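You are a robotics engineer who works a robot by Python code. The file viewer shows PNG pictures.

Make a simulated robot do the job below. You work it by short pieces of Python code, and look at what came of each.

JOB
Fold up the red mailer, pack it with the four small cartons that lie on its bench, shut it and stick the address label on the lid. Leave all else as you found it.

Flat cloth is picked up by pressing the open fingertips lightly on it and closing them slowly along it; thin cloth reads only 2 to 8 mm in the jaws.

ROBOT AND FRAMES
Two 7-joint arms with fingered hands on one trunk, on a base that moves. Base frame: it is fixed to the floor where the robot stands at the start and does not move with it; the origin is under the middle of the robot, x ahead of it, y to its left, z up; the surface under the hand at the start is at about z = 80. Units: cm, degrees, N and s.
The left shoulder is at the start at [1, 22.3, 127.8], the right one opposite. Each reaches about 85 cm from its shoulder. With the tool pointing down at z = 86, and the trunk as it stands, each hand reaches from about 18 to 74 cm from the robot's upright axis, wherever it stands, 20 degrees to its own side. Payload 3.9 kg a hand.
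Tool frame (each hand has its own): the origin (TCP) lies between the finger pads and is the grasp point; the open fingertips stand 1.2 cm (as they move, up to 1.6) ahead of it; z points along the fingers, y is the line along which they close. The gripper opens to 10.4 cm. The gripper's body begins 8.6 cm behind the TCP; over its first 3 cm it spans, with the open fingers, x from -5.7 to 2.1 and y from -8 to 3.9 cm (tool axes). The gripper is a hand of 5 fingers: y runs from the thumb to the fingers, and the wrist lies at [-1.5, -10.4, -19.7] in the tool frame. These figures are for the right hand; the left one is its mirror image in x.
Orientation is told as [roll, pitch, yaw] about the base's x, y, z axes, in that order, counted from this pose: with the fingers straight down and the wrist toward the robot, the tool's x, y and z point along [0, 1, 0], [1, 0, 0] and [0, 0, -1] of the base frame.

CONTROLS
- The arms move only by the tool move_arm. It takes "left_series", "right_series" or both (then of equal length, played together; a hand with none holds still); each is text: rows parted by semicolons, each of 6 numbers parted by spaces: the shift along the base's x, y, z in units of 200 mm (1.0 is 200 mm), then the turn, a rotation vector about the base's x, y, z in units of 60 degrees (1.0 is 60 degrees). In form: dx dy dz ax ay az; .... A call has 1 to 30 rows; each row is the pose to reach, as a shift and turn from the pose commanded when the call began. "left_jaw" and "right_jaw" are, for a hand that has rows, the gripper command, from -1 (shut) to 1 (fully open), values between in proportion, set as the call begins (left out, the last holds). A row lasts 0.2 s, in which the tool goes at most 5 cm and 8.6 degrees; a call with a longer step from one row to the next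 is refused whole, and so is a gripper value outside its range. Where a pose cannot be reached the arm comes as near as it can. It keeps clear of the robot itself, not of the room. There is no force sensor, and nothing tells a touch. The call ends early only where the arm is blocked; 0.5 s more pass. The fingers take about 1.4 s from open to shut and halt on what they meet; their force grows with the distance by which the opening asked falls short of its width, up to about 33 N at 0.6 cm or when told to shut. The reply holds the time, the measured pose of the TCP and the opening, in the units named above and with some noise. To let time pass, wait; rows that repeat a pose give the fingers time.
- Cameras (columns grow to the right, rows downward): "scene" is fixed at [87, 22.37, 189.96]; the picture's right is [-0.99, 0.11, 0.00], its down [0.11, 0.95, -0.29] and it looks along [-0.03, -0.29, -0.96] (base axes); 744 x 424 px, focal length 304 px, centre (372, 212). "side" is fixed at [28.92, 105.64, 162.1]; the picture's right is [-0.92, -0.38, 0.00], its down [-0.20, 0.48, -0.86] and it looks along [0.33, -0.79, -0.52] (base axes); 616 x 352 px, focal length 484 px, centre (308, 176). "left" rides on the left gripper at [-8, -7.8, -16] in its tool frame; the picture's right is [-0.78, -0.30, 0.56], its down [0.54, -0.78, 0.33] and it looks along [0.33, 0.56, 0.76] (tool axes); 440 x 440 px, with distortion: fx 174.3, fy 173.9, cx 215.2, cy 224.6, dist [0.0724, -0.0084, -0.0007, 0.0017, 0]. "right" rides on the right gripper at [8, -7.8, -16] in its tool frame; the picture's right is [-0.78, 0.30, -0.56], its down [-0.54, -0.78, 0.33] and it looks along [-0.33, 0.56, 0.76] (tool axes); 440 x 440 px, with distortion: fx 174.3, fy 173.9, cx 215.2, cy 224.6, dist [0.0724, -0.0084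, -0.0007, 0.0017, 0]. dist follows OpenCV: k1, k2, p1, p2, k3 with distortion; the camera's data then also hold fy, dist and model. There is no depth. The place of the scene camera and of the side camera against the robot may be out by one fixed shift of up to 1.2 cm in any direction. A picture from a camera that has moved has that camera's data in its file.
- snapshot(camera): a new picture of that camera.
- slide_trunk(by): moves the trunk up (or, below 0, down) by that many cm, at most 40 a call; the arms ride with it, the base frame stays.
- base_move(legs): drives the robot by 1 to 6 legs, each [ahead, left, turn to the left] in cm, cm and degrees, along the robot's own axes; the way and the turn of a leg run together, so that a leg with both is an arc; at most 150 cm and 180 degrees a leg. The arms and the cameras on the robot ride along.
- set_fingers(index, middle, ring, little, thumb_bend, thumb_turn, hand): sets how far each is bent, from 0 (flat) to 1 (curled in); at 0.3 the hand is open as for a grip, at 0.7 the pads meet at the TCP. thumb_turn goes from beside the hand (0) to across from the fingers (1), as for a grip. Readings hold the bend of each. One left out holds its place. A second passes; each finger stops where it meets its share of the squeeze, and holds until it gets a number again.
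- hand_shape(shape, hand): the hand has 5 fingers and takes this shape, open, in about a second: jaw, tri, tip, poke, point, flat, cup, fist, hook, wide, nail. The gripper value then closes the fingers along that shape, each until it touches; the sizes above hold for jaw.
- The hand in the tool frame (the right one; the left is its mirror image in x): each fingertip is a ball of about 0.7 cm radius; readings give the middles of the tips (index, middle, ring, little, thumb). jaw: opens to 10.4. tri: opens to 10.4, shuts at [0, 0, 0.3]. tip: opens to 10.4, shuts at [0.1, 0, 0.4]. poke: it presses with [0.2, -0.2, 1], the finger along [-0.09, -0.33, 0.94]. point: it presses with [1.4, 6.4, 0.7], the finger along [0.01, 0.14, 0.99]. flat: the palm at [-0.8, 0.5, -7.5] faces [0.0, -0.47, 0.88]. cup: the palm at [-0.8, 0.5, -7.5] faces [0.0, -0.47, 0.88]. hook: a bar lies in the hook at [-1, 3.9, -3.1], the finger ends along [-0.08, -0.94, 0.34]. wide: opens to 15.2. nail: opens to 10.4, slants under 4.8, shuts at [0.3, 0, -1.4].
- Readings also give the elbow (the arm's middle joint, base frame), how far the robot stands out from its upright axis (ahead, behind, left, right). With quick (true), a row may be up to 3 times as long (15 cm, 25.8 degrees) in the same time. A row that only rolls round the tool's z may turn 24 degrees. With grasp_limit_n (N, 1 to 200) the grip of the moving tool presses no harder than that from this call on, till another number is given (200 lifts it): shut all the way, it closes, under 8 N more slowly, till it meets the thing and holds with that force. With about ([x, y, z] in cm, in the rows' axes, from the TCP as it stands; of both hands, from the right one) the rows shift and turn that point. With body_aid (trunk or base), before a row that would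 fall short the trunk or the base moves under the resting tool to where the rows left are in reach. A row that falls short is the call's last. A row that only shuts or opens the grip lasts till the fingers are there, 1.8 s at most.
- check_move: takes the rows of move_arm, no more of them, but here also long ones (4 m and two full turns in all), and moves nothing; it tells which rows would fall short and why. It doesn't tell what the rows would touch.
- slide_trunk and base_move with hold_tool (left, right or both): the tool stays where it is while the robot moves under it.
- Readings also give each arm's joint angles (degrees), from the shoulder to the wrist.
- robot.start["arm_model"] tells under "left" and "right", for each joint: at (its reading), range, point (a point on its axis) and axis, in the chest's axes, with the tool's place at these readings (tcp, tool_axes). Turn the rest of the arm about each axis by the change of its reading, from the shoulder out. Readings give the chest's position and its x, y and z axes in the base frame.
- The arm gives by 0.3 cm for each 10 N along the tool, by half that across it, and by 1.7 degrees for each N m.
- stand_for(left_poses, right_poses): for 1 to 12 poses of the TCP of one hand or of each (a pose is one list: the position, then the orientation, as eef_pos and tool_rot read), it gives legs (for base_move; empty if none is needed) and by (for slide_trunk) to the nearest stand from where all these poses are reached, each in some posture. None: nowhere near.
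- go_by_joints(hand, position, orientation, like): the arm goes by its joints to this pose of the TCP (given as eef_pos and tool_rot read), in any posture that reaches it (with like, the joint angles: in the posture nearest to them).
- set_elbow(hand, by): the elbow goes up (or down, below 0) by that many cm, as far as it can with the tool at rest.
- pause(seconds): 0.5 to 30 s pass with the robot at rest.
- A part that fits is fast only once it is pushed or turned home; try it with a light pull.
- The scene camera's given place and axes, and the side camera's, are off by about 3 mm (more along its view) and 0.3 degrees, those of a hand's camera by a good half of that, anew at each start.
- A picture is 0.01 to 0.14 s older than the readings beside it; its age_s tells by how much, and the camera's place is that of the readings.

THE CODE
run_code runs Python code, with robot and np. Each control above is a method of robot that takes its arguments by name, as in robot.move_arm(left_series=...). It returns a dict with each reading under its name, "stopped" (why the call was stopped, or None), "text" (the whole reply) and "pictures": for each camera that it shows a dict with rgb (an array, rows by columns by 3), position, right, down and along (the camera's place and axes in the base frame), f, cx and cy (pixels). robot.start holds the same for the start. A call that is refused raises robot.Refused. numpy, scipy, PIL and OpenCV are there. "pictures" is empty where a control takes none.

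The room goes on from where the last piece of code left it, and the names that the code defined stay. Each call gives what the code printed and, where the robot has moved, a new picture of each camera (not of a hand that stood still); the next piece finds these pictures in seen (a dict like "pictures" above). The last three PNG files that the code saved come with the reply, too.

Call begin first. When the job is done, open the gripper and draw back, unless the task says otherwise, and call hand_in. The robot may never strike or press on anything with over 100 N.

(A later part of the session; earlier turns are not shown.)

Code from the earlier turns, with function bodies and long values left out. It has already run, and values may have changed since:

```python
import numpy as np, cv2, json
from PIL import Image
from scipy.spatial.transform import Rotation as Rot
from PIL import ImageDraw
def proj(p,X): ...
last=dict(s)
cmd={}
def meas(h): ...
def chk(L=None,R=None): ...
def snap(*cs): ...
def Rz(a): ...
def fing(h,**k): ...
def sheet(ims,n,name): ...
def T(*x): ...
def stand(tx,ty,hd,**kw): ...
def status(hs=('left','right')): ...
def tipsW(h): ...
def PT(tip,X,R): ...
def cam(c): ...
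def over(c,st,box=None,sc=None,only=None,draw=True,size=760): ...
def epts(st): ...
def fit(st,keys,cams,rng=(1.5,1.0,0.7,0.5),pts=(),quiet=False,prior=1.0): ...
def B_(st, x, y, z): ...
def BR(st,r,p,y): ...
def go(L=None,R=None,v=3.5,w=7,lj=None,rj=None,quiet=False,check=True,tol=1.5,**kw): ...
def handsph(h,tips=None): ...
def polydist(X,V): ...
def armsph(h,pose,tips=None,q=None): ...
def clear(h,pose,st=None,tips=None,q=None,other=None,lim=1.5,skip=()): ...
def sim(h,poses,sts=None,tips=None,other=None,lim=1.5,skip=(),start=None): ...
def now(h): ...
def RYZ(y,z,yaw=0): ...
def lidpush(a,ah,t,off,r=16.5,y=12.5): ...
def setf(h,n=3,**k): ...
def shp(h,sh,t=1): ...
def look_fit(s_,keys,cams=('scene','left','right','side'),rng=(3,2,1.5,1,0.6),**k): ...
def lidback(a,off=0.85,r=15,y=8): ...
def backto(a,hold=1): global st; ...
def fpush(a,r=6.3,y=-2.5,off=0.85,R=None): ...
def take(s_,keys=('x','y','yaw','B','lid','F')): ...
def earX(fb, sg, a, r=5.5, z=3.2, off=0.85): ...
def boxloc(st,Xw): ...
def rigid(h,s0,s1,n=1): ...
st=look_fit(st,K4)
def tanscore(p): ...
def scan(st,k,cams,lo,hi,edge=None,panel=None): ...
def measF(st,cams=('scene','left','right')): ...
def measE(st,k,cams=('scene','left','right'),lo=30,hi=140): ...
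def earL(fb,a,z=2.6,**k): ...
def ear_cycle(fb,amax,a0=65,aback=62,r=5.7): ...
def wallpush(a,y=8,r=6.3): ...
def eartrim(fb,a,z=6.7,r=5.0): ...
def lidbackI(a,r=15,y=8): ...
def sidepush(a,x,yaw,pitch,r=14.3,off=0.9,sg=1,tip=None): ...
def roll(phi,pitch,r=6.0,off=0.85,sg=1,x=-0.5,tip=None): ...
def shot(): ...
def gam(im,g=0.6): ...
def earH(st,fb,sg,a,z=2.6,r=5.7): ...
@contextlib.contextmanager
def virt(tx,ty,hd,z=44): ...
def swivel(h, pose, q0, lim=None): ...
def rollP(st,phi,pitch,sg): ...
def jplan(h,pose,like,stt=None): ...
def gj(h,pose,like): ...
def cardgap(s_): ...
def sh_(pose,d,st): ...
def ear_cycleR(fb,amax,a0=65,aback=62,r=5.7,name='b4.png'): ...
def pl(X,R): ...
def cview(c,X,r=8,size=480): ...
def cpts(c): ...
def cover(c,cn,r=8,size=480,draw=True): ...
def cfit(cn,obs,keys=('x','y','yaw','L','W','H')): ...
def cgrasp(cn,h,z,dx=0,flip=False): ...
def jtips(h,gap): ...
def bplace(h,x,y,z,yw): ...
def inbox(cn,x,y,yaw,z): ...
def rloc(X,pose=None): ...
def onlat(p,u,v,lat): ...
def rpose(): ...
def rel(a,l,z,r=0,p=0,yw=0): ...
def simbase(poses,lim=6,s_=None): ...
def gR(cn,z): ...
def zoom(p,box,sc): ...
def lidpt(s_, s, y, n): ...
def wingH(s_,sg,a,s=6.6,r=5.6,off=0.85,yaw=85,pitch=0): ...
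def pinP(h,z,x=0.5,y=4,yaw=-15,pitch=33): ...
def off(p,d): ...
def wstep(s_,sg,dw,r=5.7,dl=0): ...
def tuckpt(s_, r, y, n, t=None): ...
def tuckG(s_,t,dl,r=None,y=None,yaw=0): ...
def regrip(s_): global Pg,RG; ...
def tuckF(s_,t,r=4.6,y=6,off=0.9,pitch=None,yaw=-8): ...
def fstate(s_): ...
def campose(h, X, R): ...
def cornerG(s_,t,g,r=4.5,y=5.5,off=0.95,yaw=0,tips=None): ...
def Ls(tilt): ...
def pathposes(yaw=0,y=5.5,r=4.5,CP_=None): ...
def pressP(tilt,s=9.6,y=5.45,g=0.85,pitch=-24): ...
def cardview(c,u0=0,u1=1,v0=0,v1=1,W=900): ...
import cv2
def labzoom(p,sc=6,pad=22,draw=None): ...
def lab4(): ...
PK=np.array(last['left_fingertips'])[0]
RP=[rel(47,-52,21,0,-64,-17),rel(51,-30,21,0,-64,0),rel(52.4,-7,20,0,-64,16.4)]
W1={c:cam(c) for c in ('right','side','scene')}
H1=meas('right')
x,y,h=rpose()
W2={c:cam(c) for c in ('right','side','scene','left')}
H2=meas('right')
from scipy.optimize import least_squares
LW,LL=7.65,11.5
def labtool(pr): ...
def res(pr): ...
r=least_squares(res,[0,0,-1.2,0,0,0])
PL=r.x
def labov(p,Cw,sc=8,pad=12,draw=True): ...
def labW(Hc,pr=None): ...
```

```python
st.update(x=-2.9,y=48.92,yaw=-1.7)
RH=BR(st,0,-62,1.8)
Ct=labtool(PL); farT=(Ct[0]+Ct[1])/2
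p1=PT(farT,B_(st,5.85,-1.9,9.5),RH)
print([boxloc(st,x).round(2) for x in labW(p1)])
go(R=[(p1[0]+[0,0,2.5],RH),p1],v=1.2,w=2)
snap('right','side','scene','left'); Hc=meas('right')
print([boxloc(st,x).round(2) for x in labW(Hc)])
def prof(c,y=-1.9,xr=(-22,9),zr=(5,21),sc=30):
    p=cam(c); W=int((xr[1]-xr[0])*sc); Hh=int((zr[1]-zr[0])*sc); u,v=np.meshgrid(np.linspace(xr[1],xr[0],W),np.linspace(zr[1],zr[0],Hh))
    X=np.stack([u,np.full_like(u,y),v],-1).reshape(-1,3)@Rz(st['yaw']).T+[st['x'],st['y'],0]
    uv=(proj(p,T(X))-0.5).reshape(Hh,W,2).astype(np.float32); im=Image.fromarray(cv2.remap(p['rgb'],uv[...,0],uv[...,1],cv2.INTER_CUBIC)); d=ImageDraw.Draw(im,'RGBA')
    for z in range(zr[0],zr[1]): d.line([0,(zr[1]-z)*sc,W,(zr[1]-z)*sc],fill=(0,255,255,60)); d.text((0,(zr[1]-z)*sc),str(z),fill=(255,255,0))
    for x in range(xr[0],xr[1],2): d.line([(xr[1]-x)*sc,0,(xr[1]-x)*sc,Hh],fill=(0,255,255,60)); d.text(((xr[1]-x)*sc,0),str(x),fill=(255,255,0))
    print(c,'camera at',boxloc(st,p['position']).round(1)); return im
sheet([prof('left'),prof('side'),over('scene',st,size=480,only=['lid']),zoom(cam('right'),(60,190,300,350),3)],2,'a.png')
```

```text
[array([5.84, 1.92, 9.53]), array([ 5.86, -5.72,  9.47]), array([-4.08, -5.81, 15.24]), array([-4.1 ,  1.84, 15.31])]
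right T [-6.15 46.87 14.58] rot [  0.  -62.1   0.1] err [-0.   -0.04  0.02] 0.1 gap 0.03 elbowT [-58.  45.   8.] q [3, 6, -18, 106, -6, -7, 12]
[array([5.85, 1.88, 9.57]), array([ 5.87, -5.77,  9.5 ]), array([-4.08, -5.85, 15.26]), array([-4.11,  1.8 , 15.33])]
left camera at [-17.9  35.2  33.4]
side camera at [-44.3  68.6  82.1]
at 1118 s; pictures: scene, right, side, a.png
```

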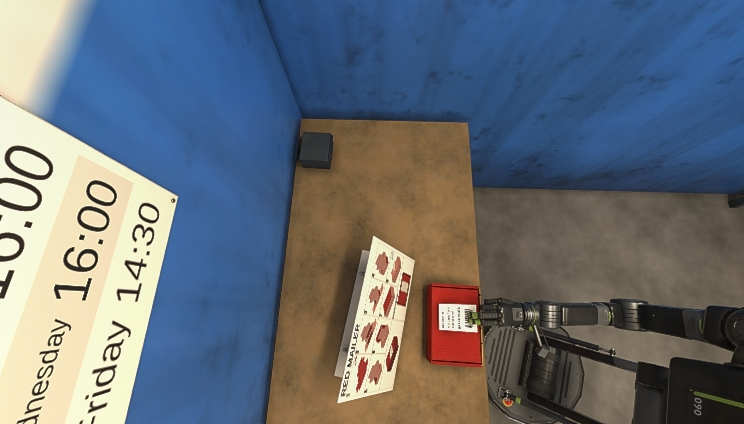

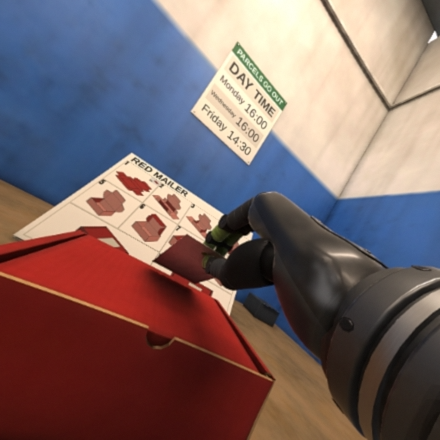

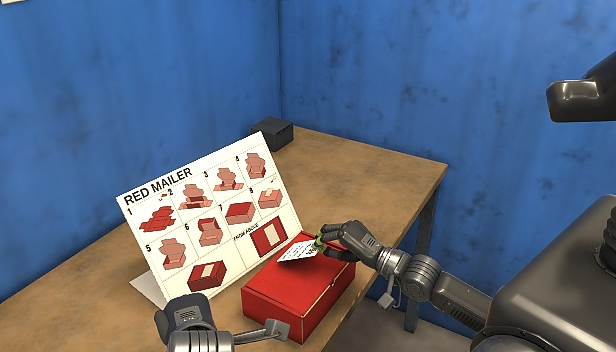

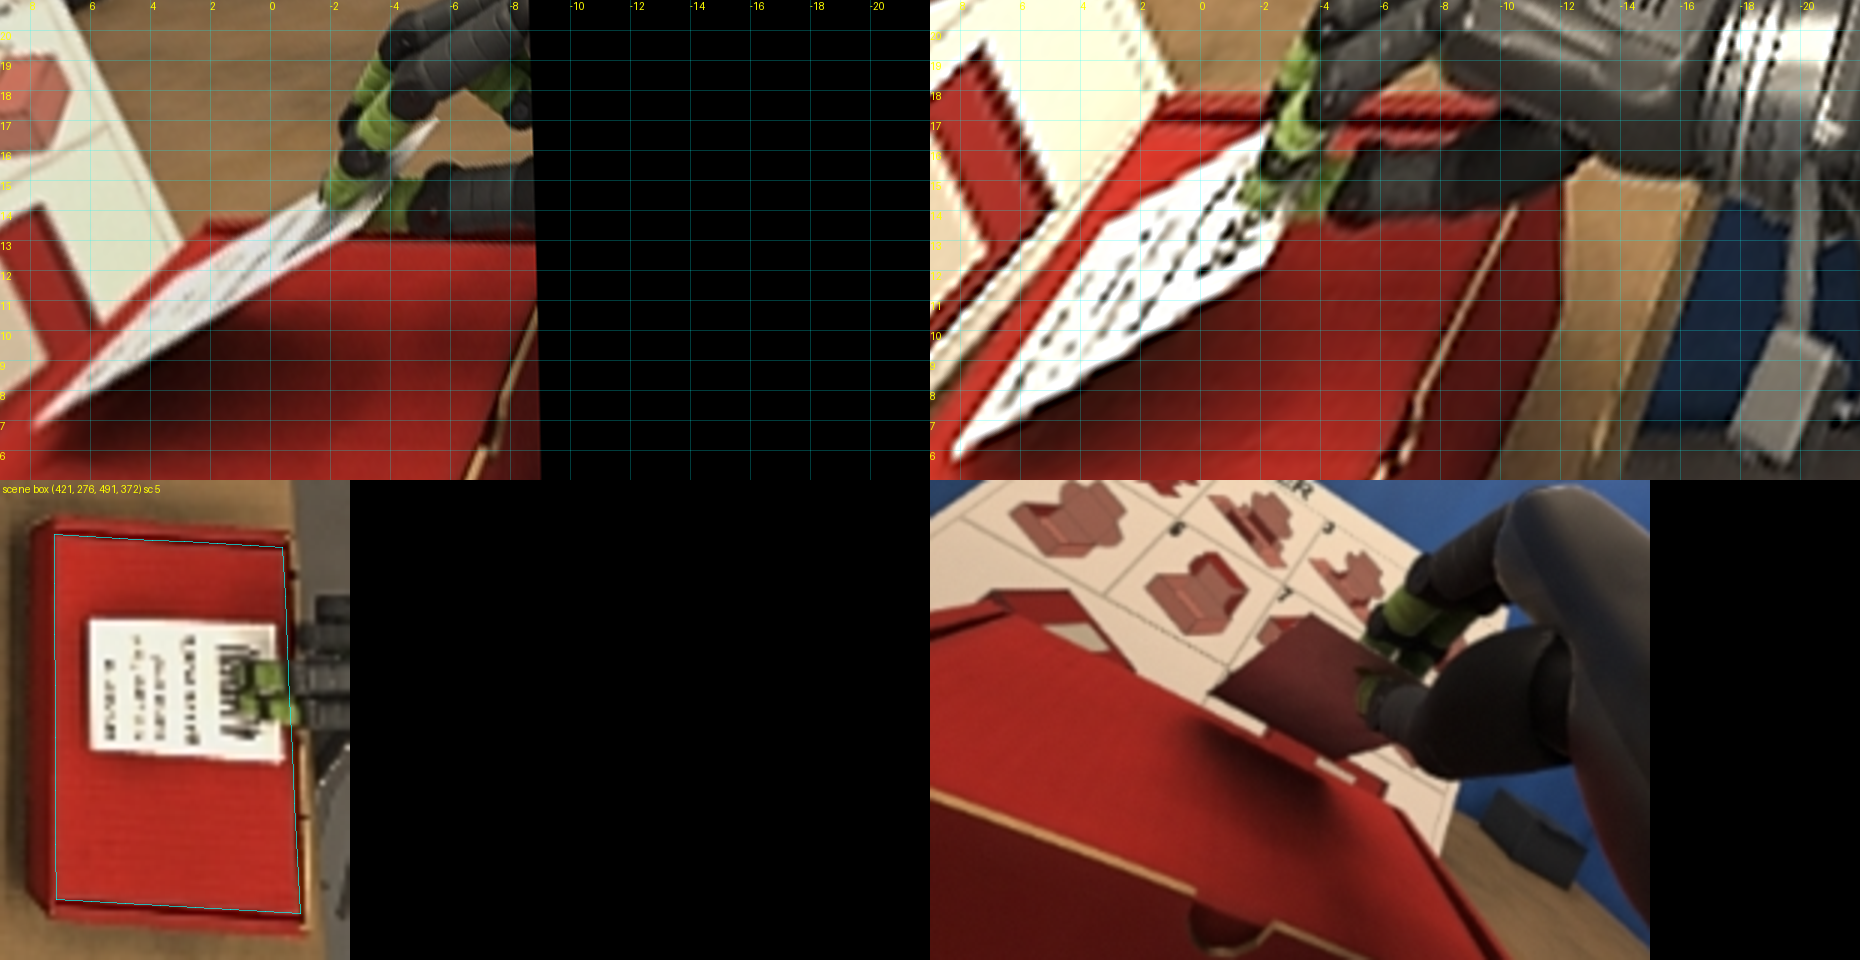

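```python
PIN=np.array([0.12,0.15,0.3]); RAD=np.linalg.norm((farT-PIN)[1:]); print(RAD)
def layP(th,xf=5.9,zf=8.27): return PT(PIN,B_(st,xf-RAD*np.cos(np.radians(th)),-1.95,zf+RAD*np.sin(np.radians(th))),RH)
print(boxloc(st,layP(30)[0]),boxloc(st,cmd['right'][0]))
go(R=[layP(a) for a in (30,26,22,18)],v=0.5)
snap('right','side','scene','left'); A1=[prof('left',xr=(-12,9),zr=(5,17)),zoom(cam('right'),(100,200,260,310),4)]
go(R=[layP(a) for a in (14,10)],v=0.4)
snap('right','side','scene','left')
print(last['right_finger_gap'],last['right_fingertips'])
sheet(A1+[prof('left',xr=(-12,9),zr=(5,17)),zoom(cam('right'),(100,200,260,310),4),prof('side',xr=(-12,9),zr=(5,17)),over('scene',st,size=480,only=['lid'])],2,'a.png')
```

```text
10.05979714012725
[-3.14 -2.08 13.31] [-3.18 -2.1  14.56]
right T [-6.99 46.93 11.44] rot [  0.  -62.1   0.1] err [-0.03 -0.03  0.05] 0.1 gap 0.03 elbowT [-59.  45.   8.] q [1, 5, -17, 102, -6, -1, 12]
left camera at [-17.9  35.2  33.4]
right T [-7.36 46.97 10.26] rot [  0.  -62.1   0.1] err [-0.06 -0.    0.23] 0.1 gap 0.02 elbowT [-60.  46.   8.] q [0, 5, -17, 100, -6, 2, 11]
0.02 [[0.79, 0.59, 0.34], [-0.92, 0.59, 0.3], [-2.49, -0.45, -6.48], [-3.69, -0.64, -7.1], [-0.13, -0.6, 0.23]]
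left camera at [-17.9  35.2  33.4]
side camera at [-44.3  68.6  82.1]
at 1121 s; pictures: scene, right, side, a.png
```

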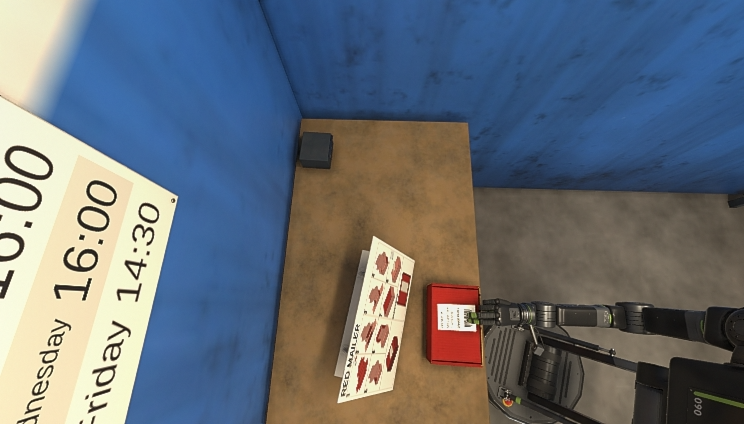

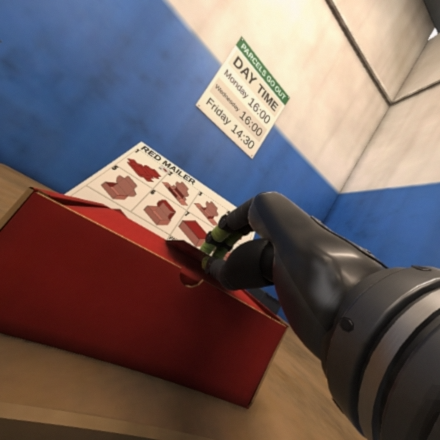

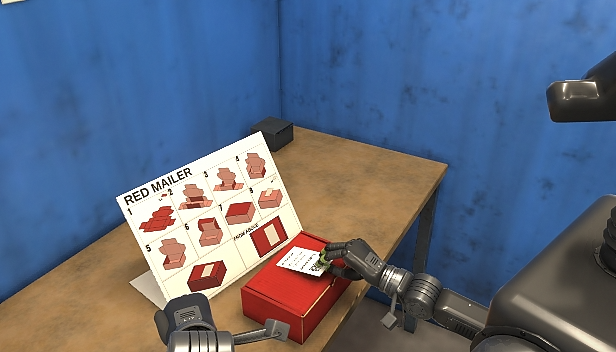

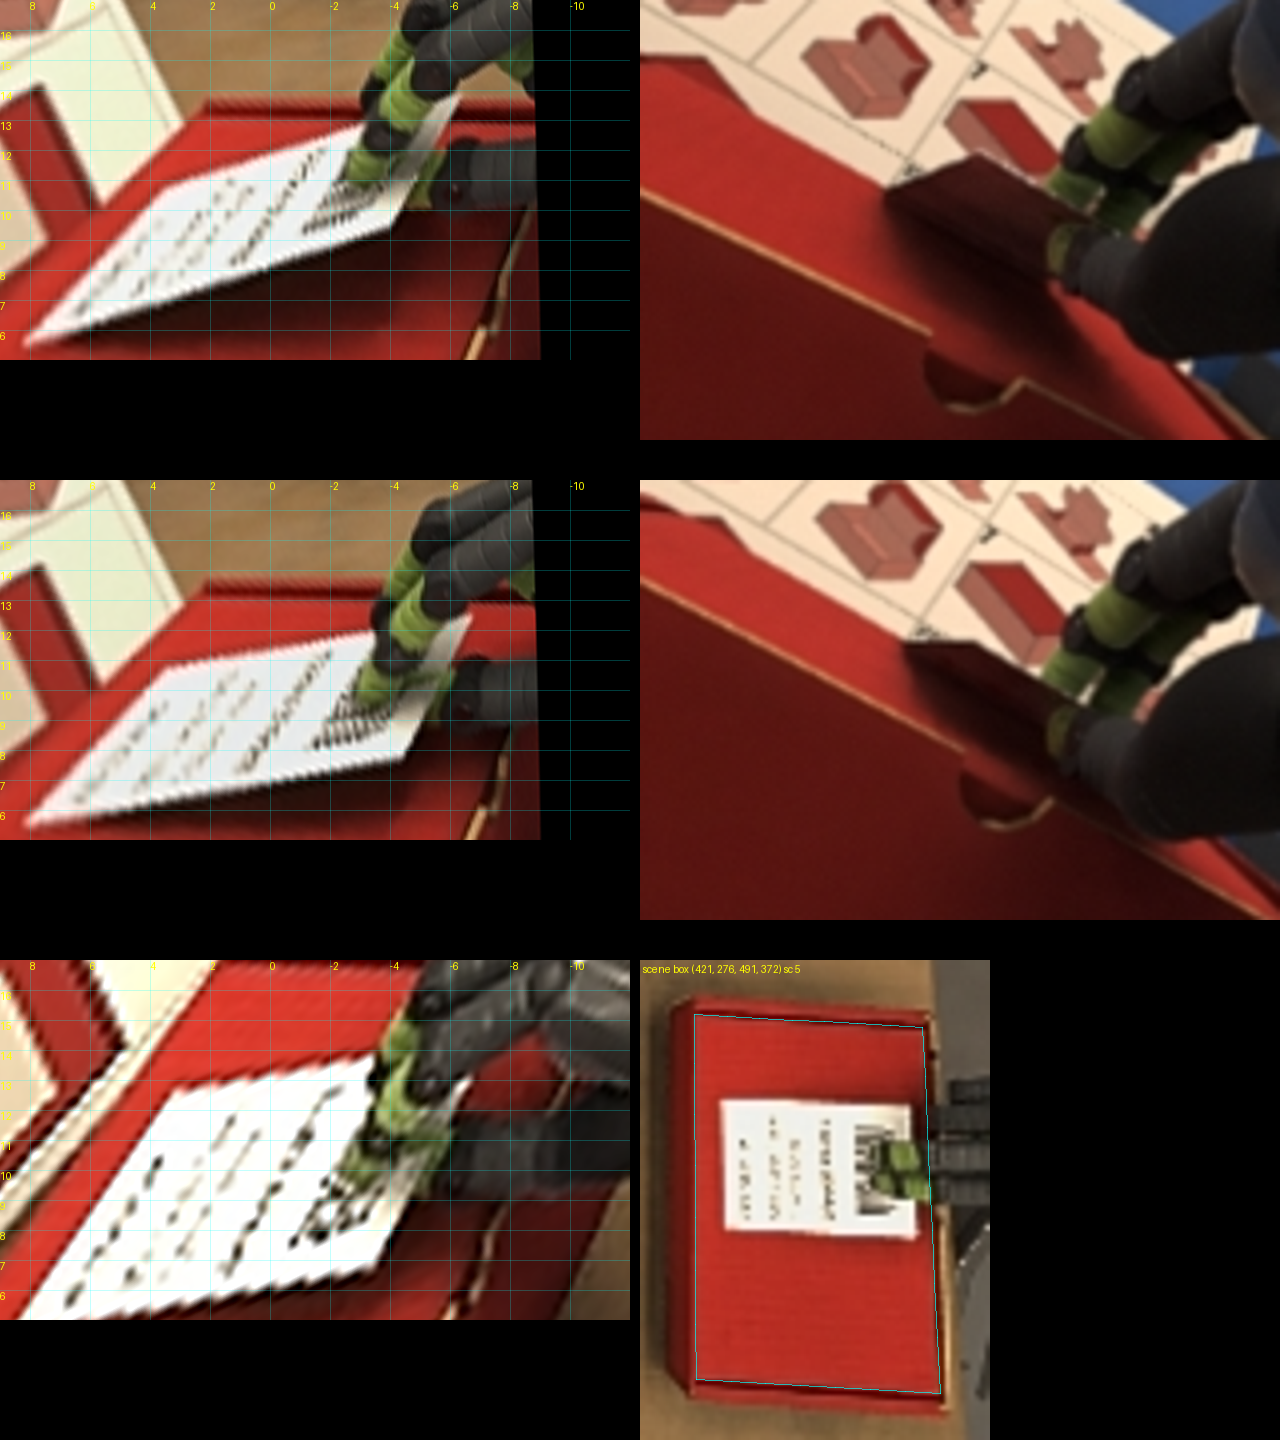

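```python
RLf=BR(st,0,-8,-68)
LPp=[PT(PK,B_(st,0,18,19),BR(st,0,-15,-52)),PT(PK,B_(st,4.5,5,14),RLf),PT(PK,B_(st,5.0,-1.9,11),RLf)]
sim('left',LPp+[PT(PK,B_(st,5.0,-1.9,9),RLf)],st,other=now('right'),lim=3)
chk(L=LPp+[PT(PK,B_(st,5.0,-1.9,9),RLf)]); status()
```

```text
0 q [40, 36, -30, 112, 49, -70, 8] e0.00 el [-24. 103.  21.] 
1 q [56, 16, -43, 76, 56, -67, -15] e0.00 el [-19.  90.  23.] 
2 q [58, 5, -46, 61, 53, -60, -17] e0.00 el [-19.  83.  24.] B:idxT 2.9 | lid:idxT 1.8,idx2 2.7
3 q [57, 4, -46, 59, 53, -57, -19] e0.00 el [-20.  83.  23.] B:idxT 1.9,idx2 2.0,mid1 2.2 | lid:idxT -0.2,idx2 0.7,mid1 2.1
every row is in reach
left fingertips at the last pose, as now bent (base frame): [[66.8, 27.3, 88.9], [67.6, 28.7, 93.8], [69.0, 29.6, 94.6], [70.2, 30.0, 95.2], [66.2, 28.2, 93.2]]
left T [-4.91 83.3  21.04] rot [ -0.1 -19.9 -37.8] err [-0.03 -0.02  0.01] 0.2 gap 0.02 elbowT [-34. 116.  23.] q [7, 57, 1, 130, 52, -61, 17]
right T [-7.36 46.97 10.26] rot [  0.  -62.1   0.1] err [-0.06 -0.    0.23] 0.1 gap 0.02 elbowT [-60.  46.   8.] q [0, 5, -17, 100, -6, 2, 11]
at 1121 s; pictures: scene, side
```

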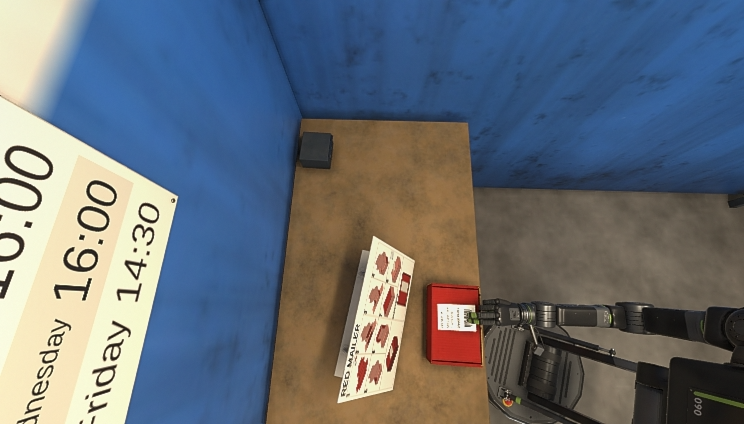

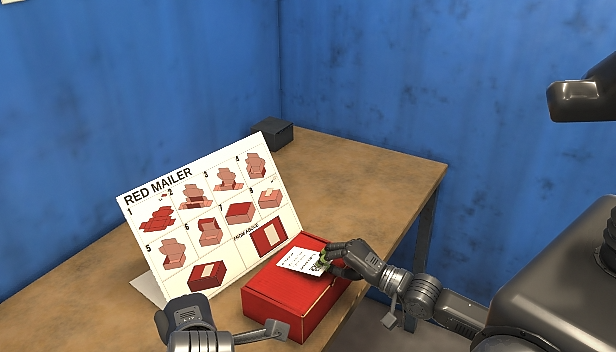

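```python
go(L=LPp[:2],v=3,w=6)
snap('left','scene','side','right')
def topv(c,z0=8.25,slope=0,sc=32,xr=(-10,10),yr=(-13,13),tgt=True):
    p=cam(c) if isinstance(c,str) else c; W=int((yr[1]-yr[0])*sc); Hh=int((xr[1]-xr[0])*sc); y,x=np.meshgrid(np.linspace(yr[1],yr[0],W),np.linspace(xr[1],xr[0],Hh))
    X=np.stack([x,y,z0+slope*(5.85-x)],-1).reshape(-1,3)@Rz(st['yaw']).T+[st['x'],st['y'],0]
    uv=(proj(p,T(X))-0.5).reshape(Hh,W,2).astype(np.float32); im=Image.fromarray(cv2.remap(p['rgb'],uv[...,0],uv[...,1],cv2.INTER_CUBIC)); d=ImageDraw.Draw(im,'RGBA')
    f=lambda x,y:((yr[1]-y)*sc,(xr[1]-x)*sc)
    if tgt:
        d.line([f(5.85,1.93),f(5.85,-5.73),f(-5.65,-5.73),f(-5.65,1.93),f(5.85,1.93)],fill=(0,160,255,200))
        d.line([f(7.8,12.1),f(7.8,-12.1),f(-7.8,-12.1),f(-7.8,12.1),f(7.8,12.1)],fill=(0,255,255,160))
    return im
sheet([topv('left'),topv('left',slope=0.195),topv('scene'),topv('scene',slope=0.195)],2,'a.png')
```

```text
left T [ 1.9  53.82 14.23] rot [ -0.1  -7.6 -69.6] err [ 0.09 -0.16 -0.05] 0.4 gap 0.02 elbowT [-19.  89.  23.] q [55, 15, -42, 76, 56, -67, -15]
at 1124 s; pictures: scene, left, side, a.png
```

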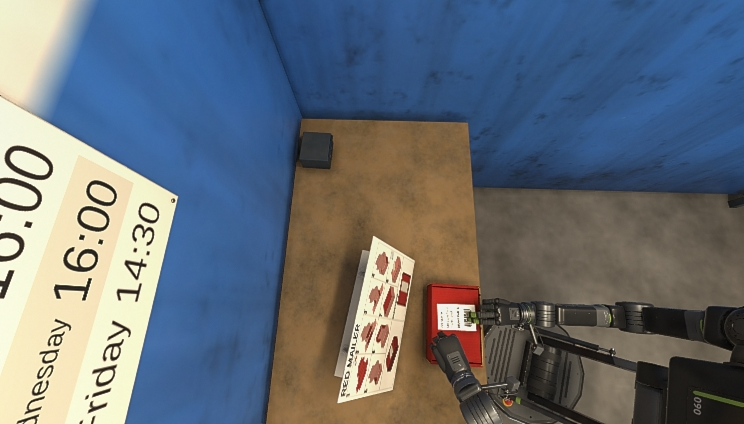

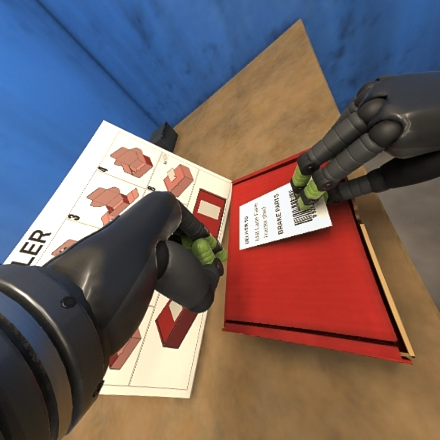

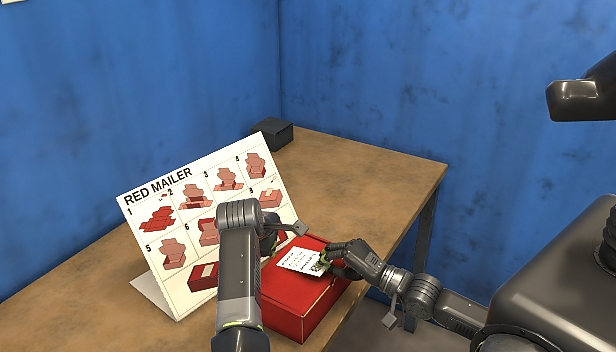

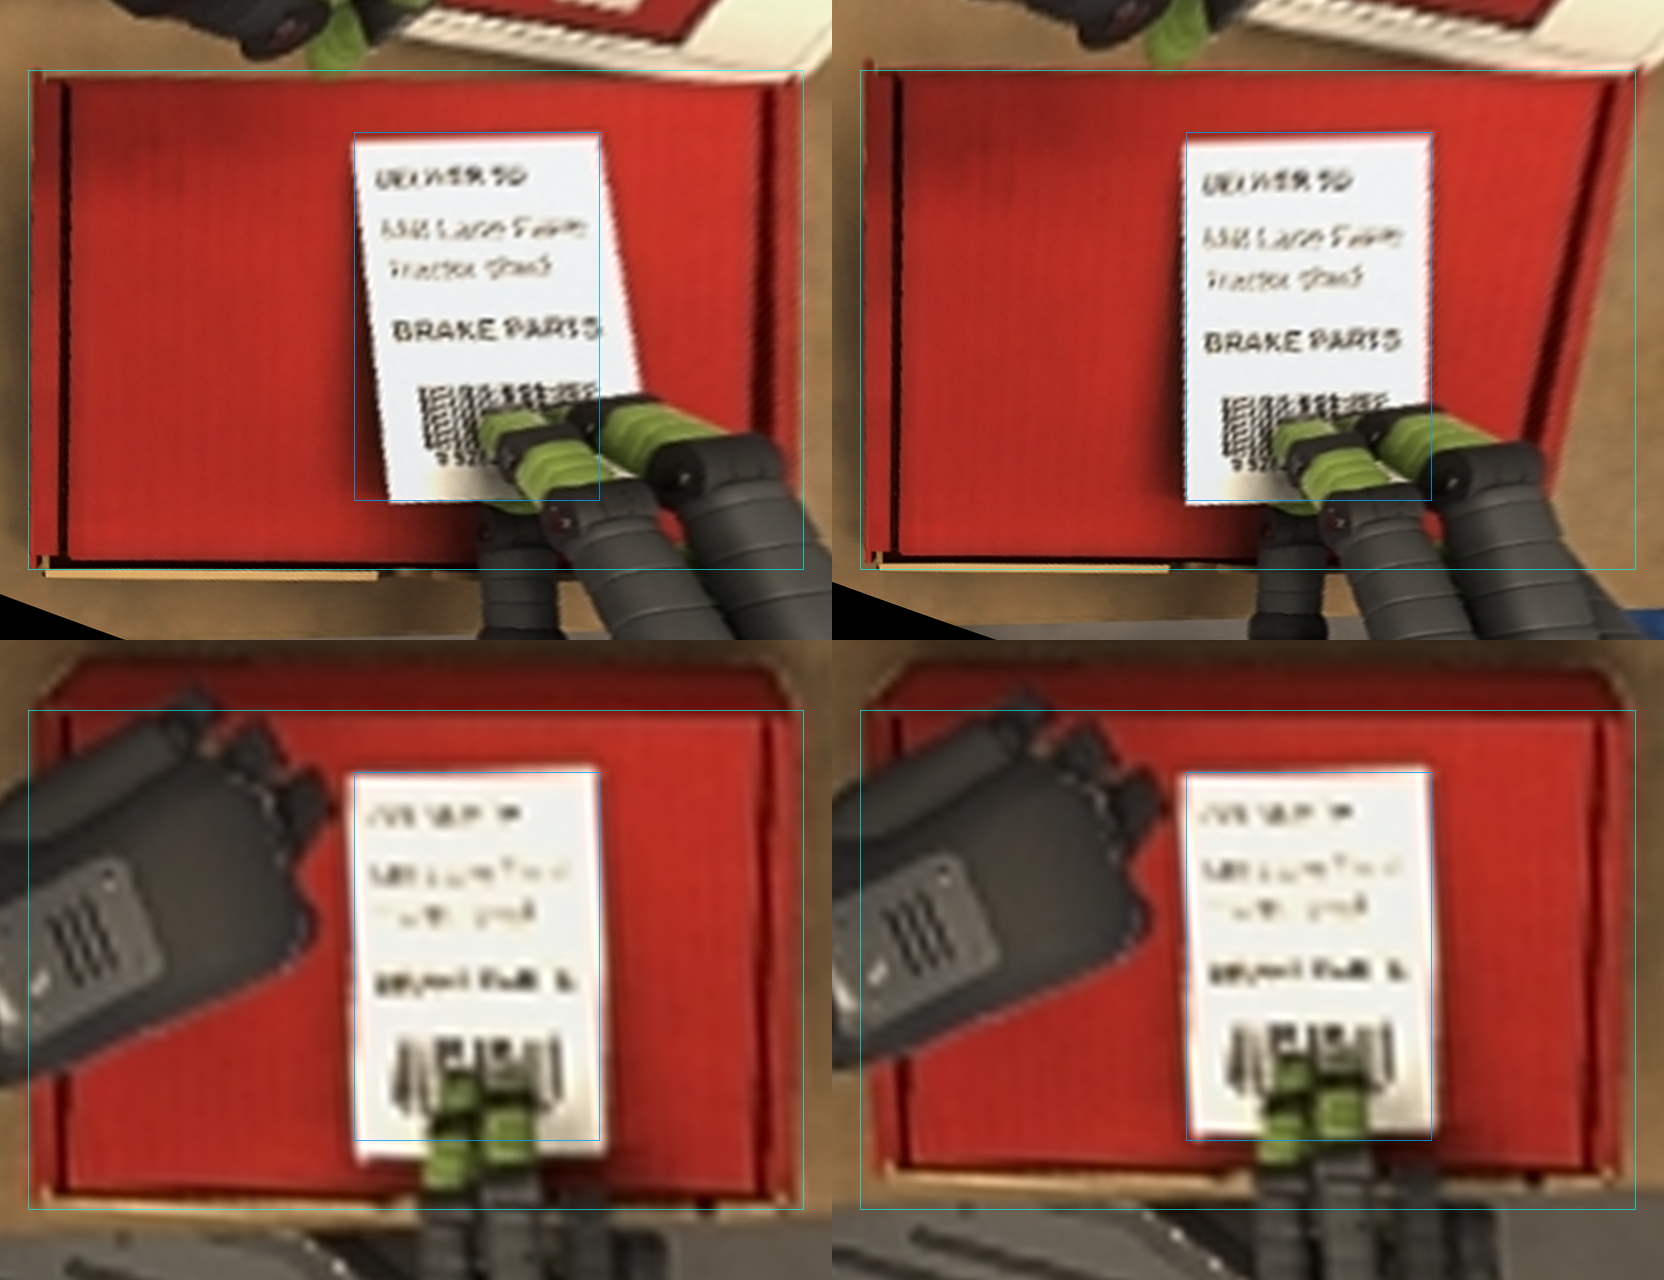

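```python
Cf=B_(st,5.8,-1.9,8.27); Qz=Rz(-1.5)
p=layP(8.3,xf=6.05); p=(Cf+Qz@(p[0]-Cf),Qz@p[1])
go(R=p,v=0.15,w=0.5)
snap('left','right'); A1=[topv('left',slope=0.16),zoom(cam('right'),(120,205,260,310),5)]
fing('right',index=0.55,middle=0.55)
print(last['right_bend'],[boxloc(st,x).round(2) for x in np.array(tipsW('right'))[[0,1,4]]])
snap('left','right')
sheet(A1+[topv('left',slope=0.16),zoom(cam('right'),(120,205,260,310),5)],2,'a.png')
```

```text
right T [-7.16 47.17  9.72] rot [ -0.1 -62.2  -1.3] err [ 0.03 -0.05 -0.01] 0.2 gap 0.08 elbowT [-60.  47.   8.] q [-1, 3, -16, 100, -8, 2, 10]
[0.67, 0.67, 1.0, 1.0, 0.71, 1.0] [array([-3.41, -1.18, 10.65]), array([-3.4 , -2.66, 10.74]), array([-4.27, -1.92,  8.95])]
at 1126 s; pictures: scene, right, side, a.png
```

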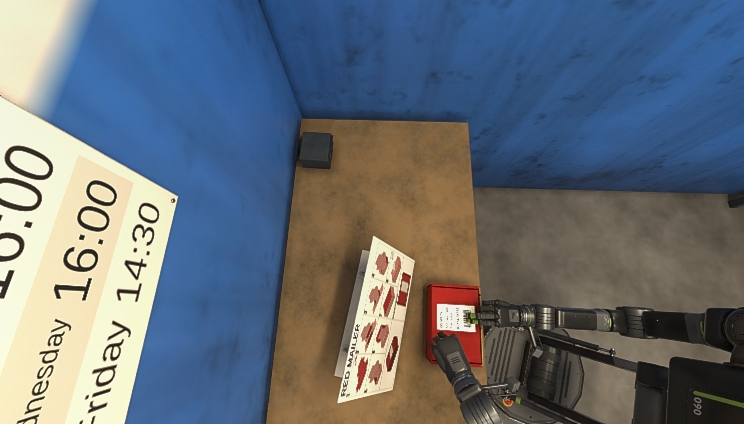

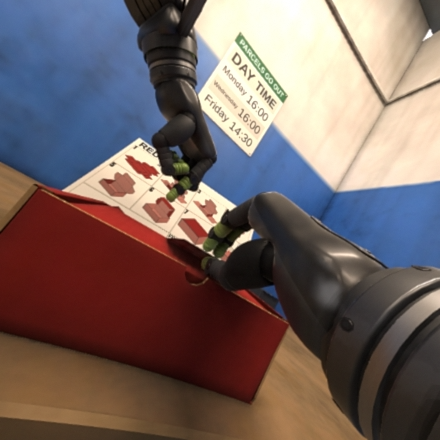

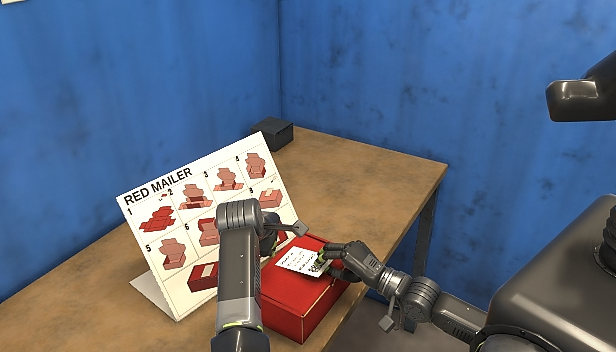

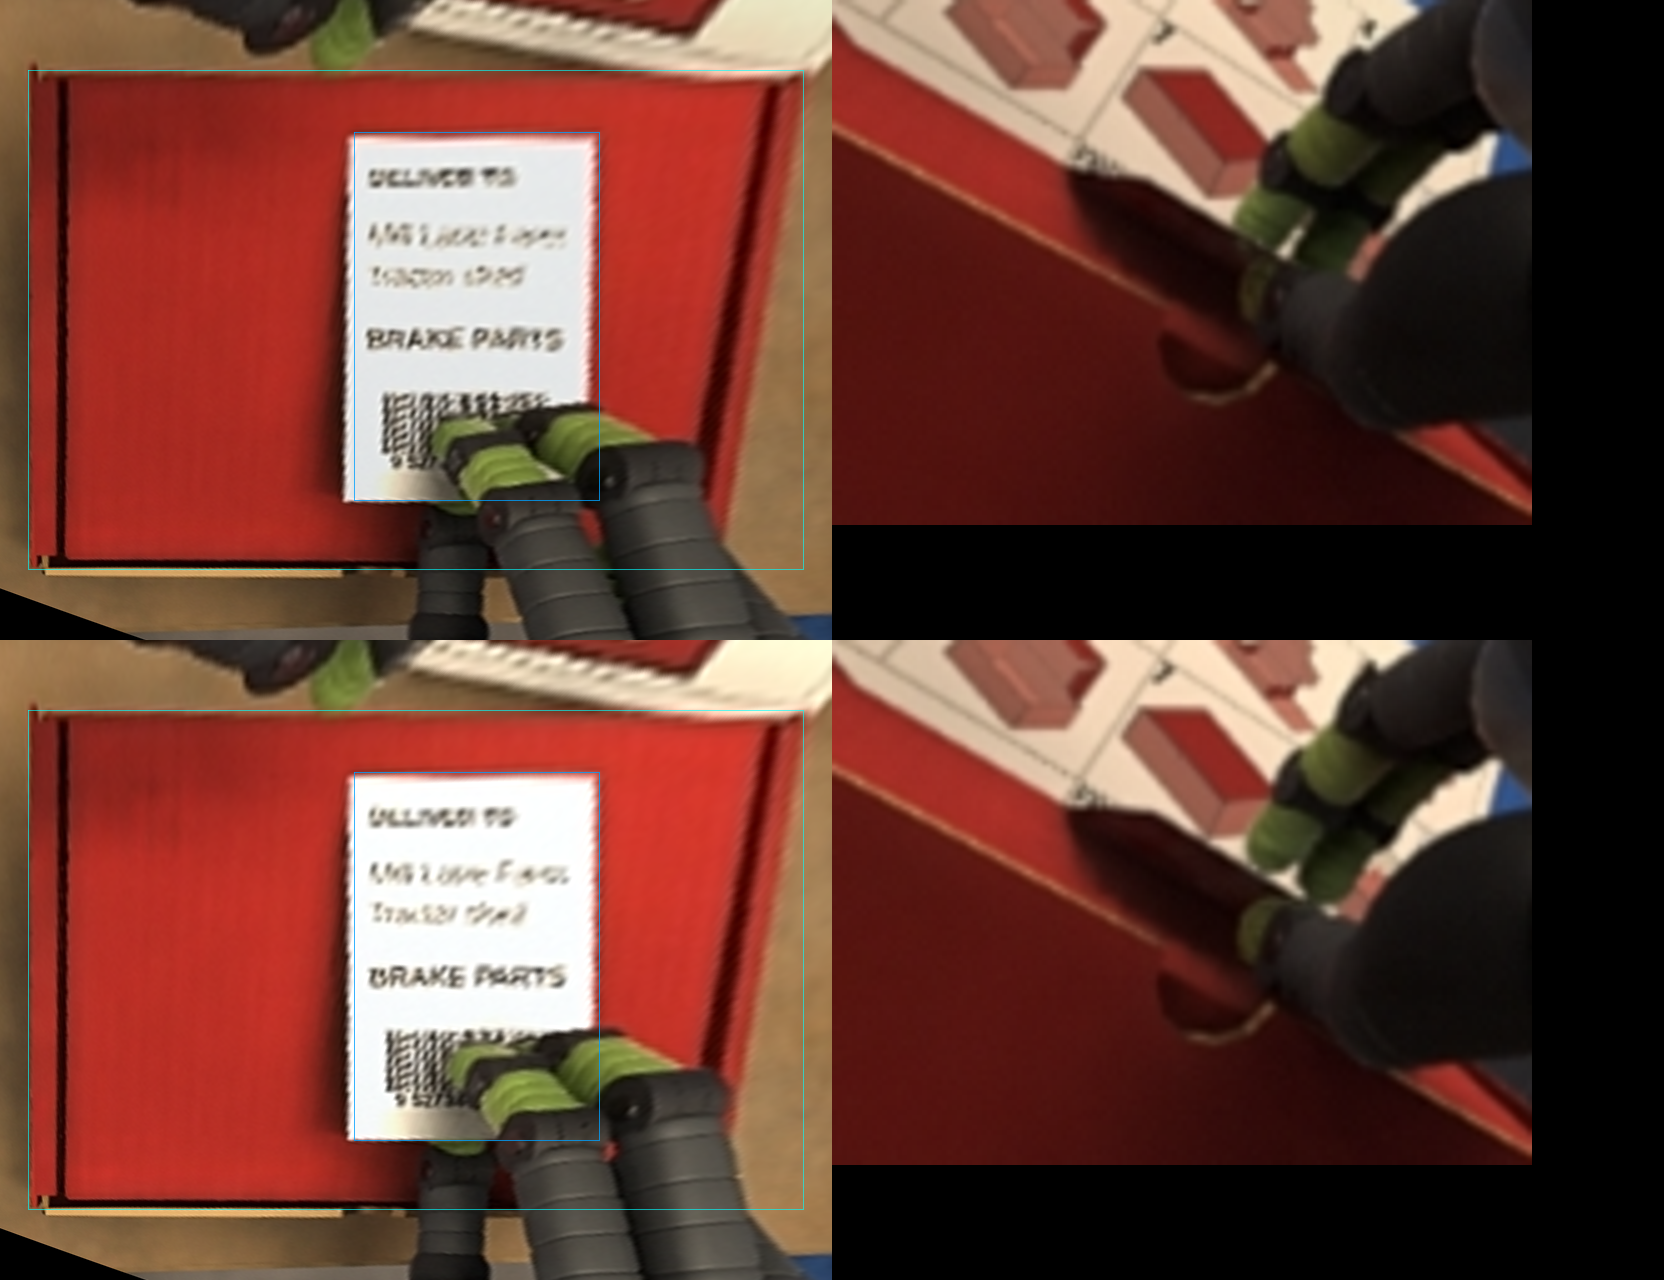

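```python
setf('right',n=2,index=0.5,middle=0.5)
snap('left','right'); A1=[topv('left',slope=0.16),zoom(cam('right'),(120,205,260,310),5)]
p0=cmd['right']
go(R=sh_(p0,[-0.4,0,0],st),v=0.4)
snap('left','right')
sheet(A1+[topv('left',slope=0.16),zoom(cam('right'),(120,205,260,310),5)],2,'a.png')
```

```text
right [0.5, 0.5, 1.0, 1.0, 0.71, 1.0] [[0.61, 3.25, 0.36], [-1.05, 3.35, 0.43], [-2.49, -0.45, -6.48], [-3.69, -0.64, -7.1], [-0.03, -0.73, 0.31]]
right T [-7.56 47.21  9.73] rot [  0.1 -62.2  -1.2] err [ 0.03 -0.03 -0.  ] 0.4 gap 2.62 elbowT [-60.  47.   8.] q [-1, 3, -16, 100, -8, 2, 10]
at 1129 s; pictures: scene, right, side, a.png
```

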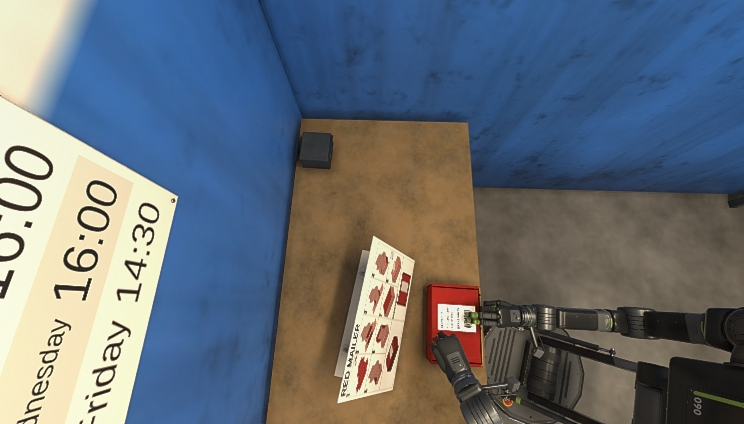

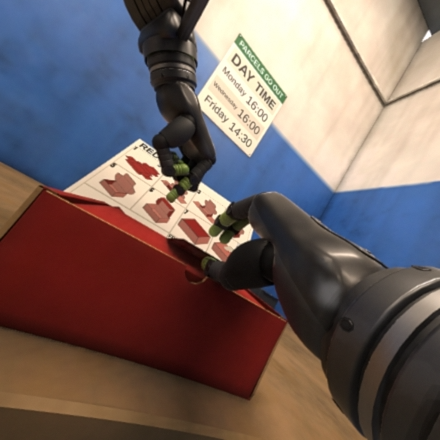

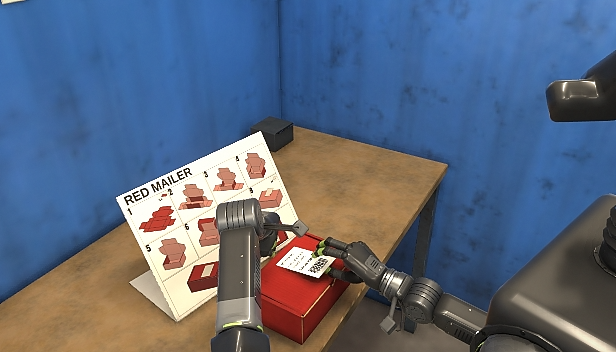

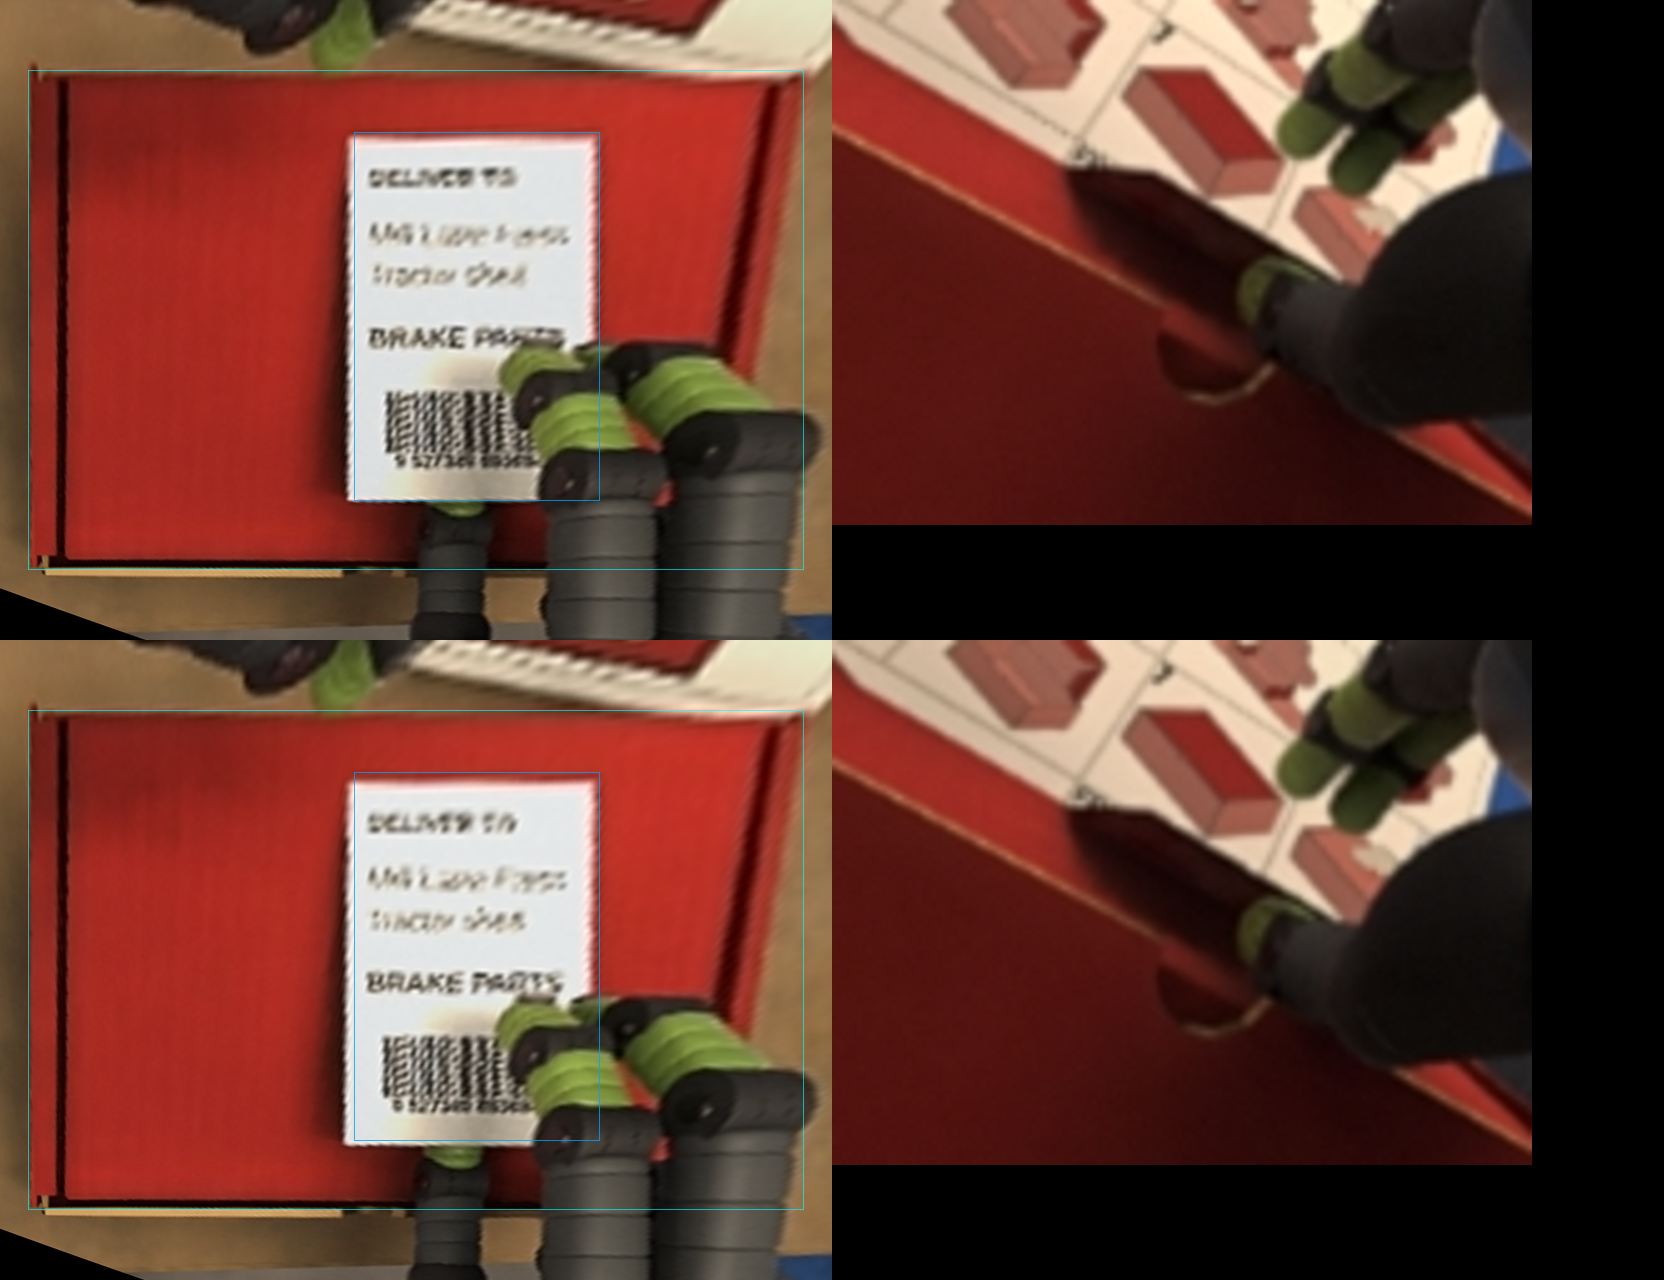

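```python
go(R=sh_(p0,[0.05,0,0],st),v=0.4)
PK=np.array(last['left_fingertips'])[0]
go(L=[PT(PK,B_(st,5.0,-1.8,12),RLf),PT(PK,B_(st,5.0,-1.8,9.6),RLf)],v=1.5)
snap('left','right'); A1=[topv('left',slope=0.16),zoom(cam('right'),(120,195,260,300),5)]
print(boxloc(st,tipsW('left')[0]).round(2),last['left_bend'])
go(L=PT(PK,B_(st,5.0,-1.8,9.15),RLf),v=0.2)
print(boxloc(st,tipsW('left')[0]).round(2),last['left_bend'])
snap('left','right')
sheet(A1+[topv('left',slope=0.16),zoom(cam('right'),(120,195,260,300),5)],2,'a.png')
```

```text
right T [-7.09 47.15  9.69] rot [ -0.1 -62.1  -1.3] err [ 0.05 -0.07 -0.04] 0.1 gap 2.6 elbowT [-60.  47.   8.] q [-1, 2, -16, 100, -8, 2, 10]
left T [ 2.27 47.05  9.85] rot [  0.1  -7.9 -69.7] err [ 0.15 -0.12 -0.03] 0.1 gap 0.02 elbowT [-20.  83.  23.] q [57, 4, -45, 60, 52, -58, -19]
[ 5.16 -1.91  9.57] [0.71, 0.93, 0.95, 0.96, 1.0, 1.0]
left T [ 2.28 47.02  9.52] rot [  0.1  -8.  -69.7] err [ 0.17 -0.14  0.09] 0.1 gap 0.02 elbowT [-20.  83.  23.] q [57, 4, -45, 60, 52, -58, -19]
[ 5.08 -1.86  9.17] [0.71, 0.93, 0.95, 0.96, 1.0, 1.0]
at 1133 s; pictures: scene, right, left, side, a.png
```

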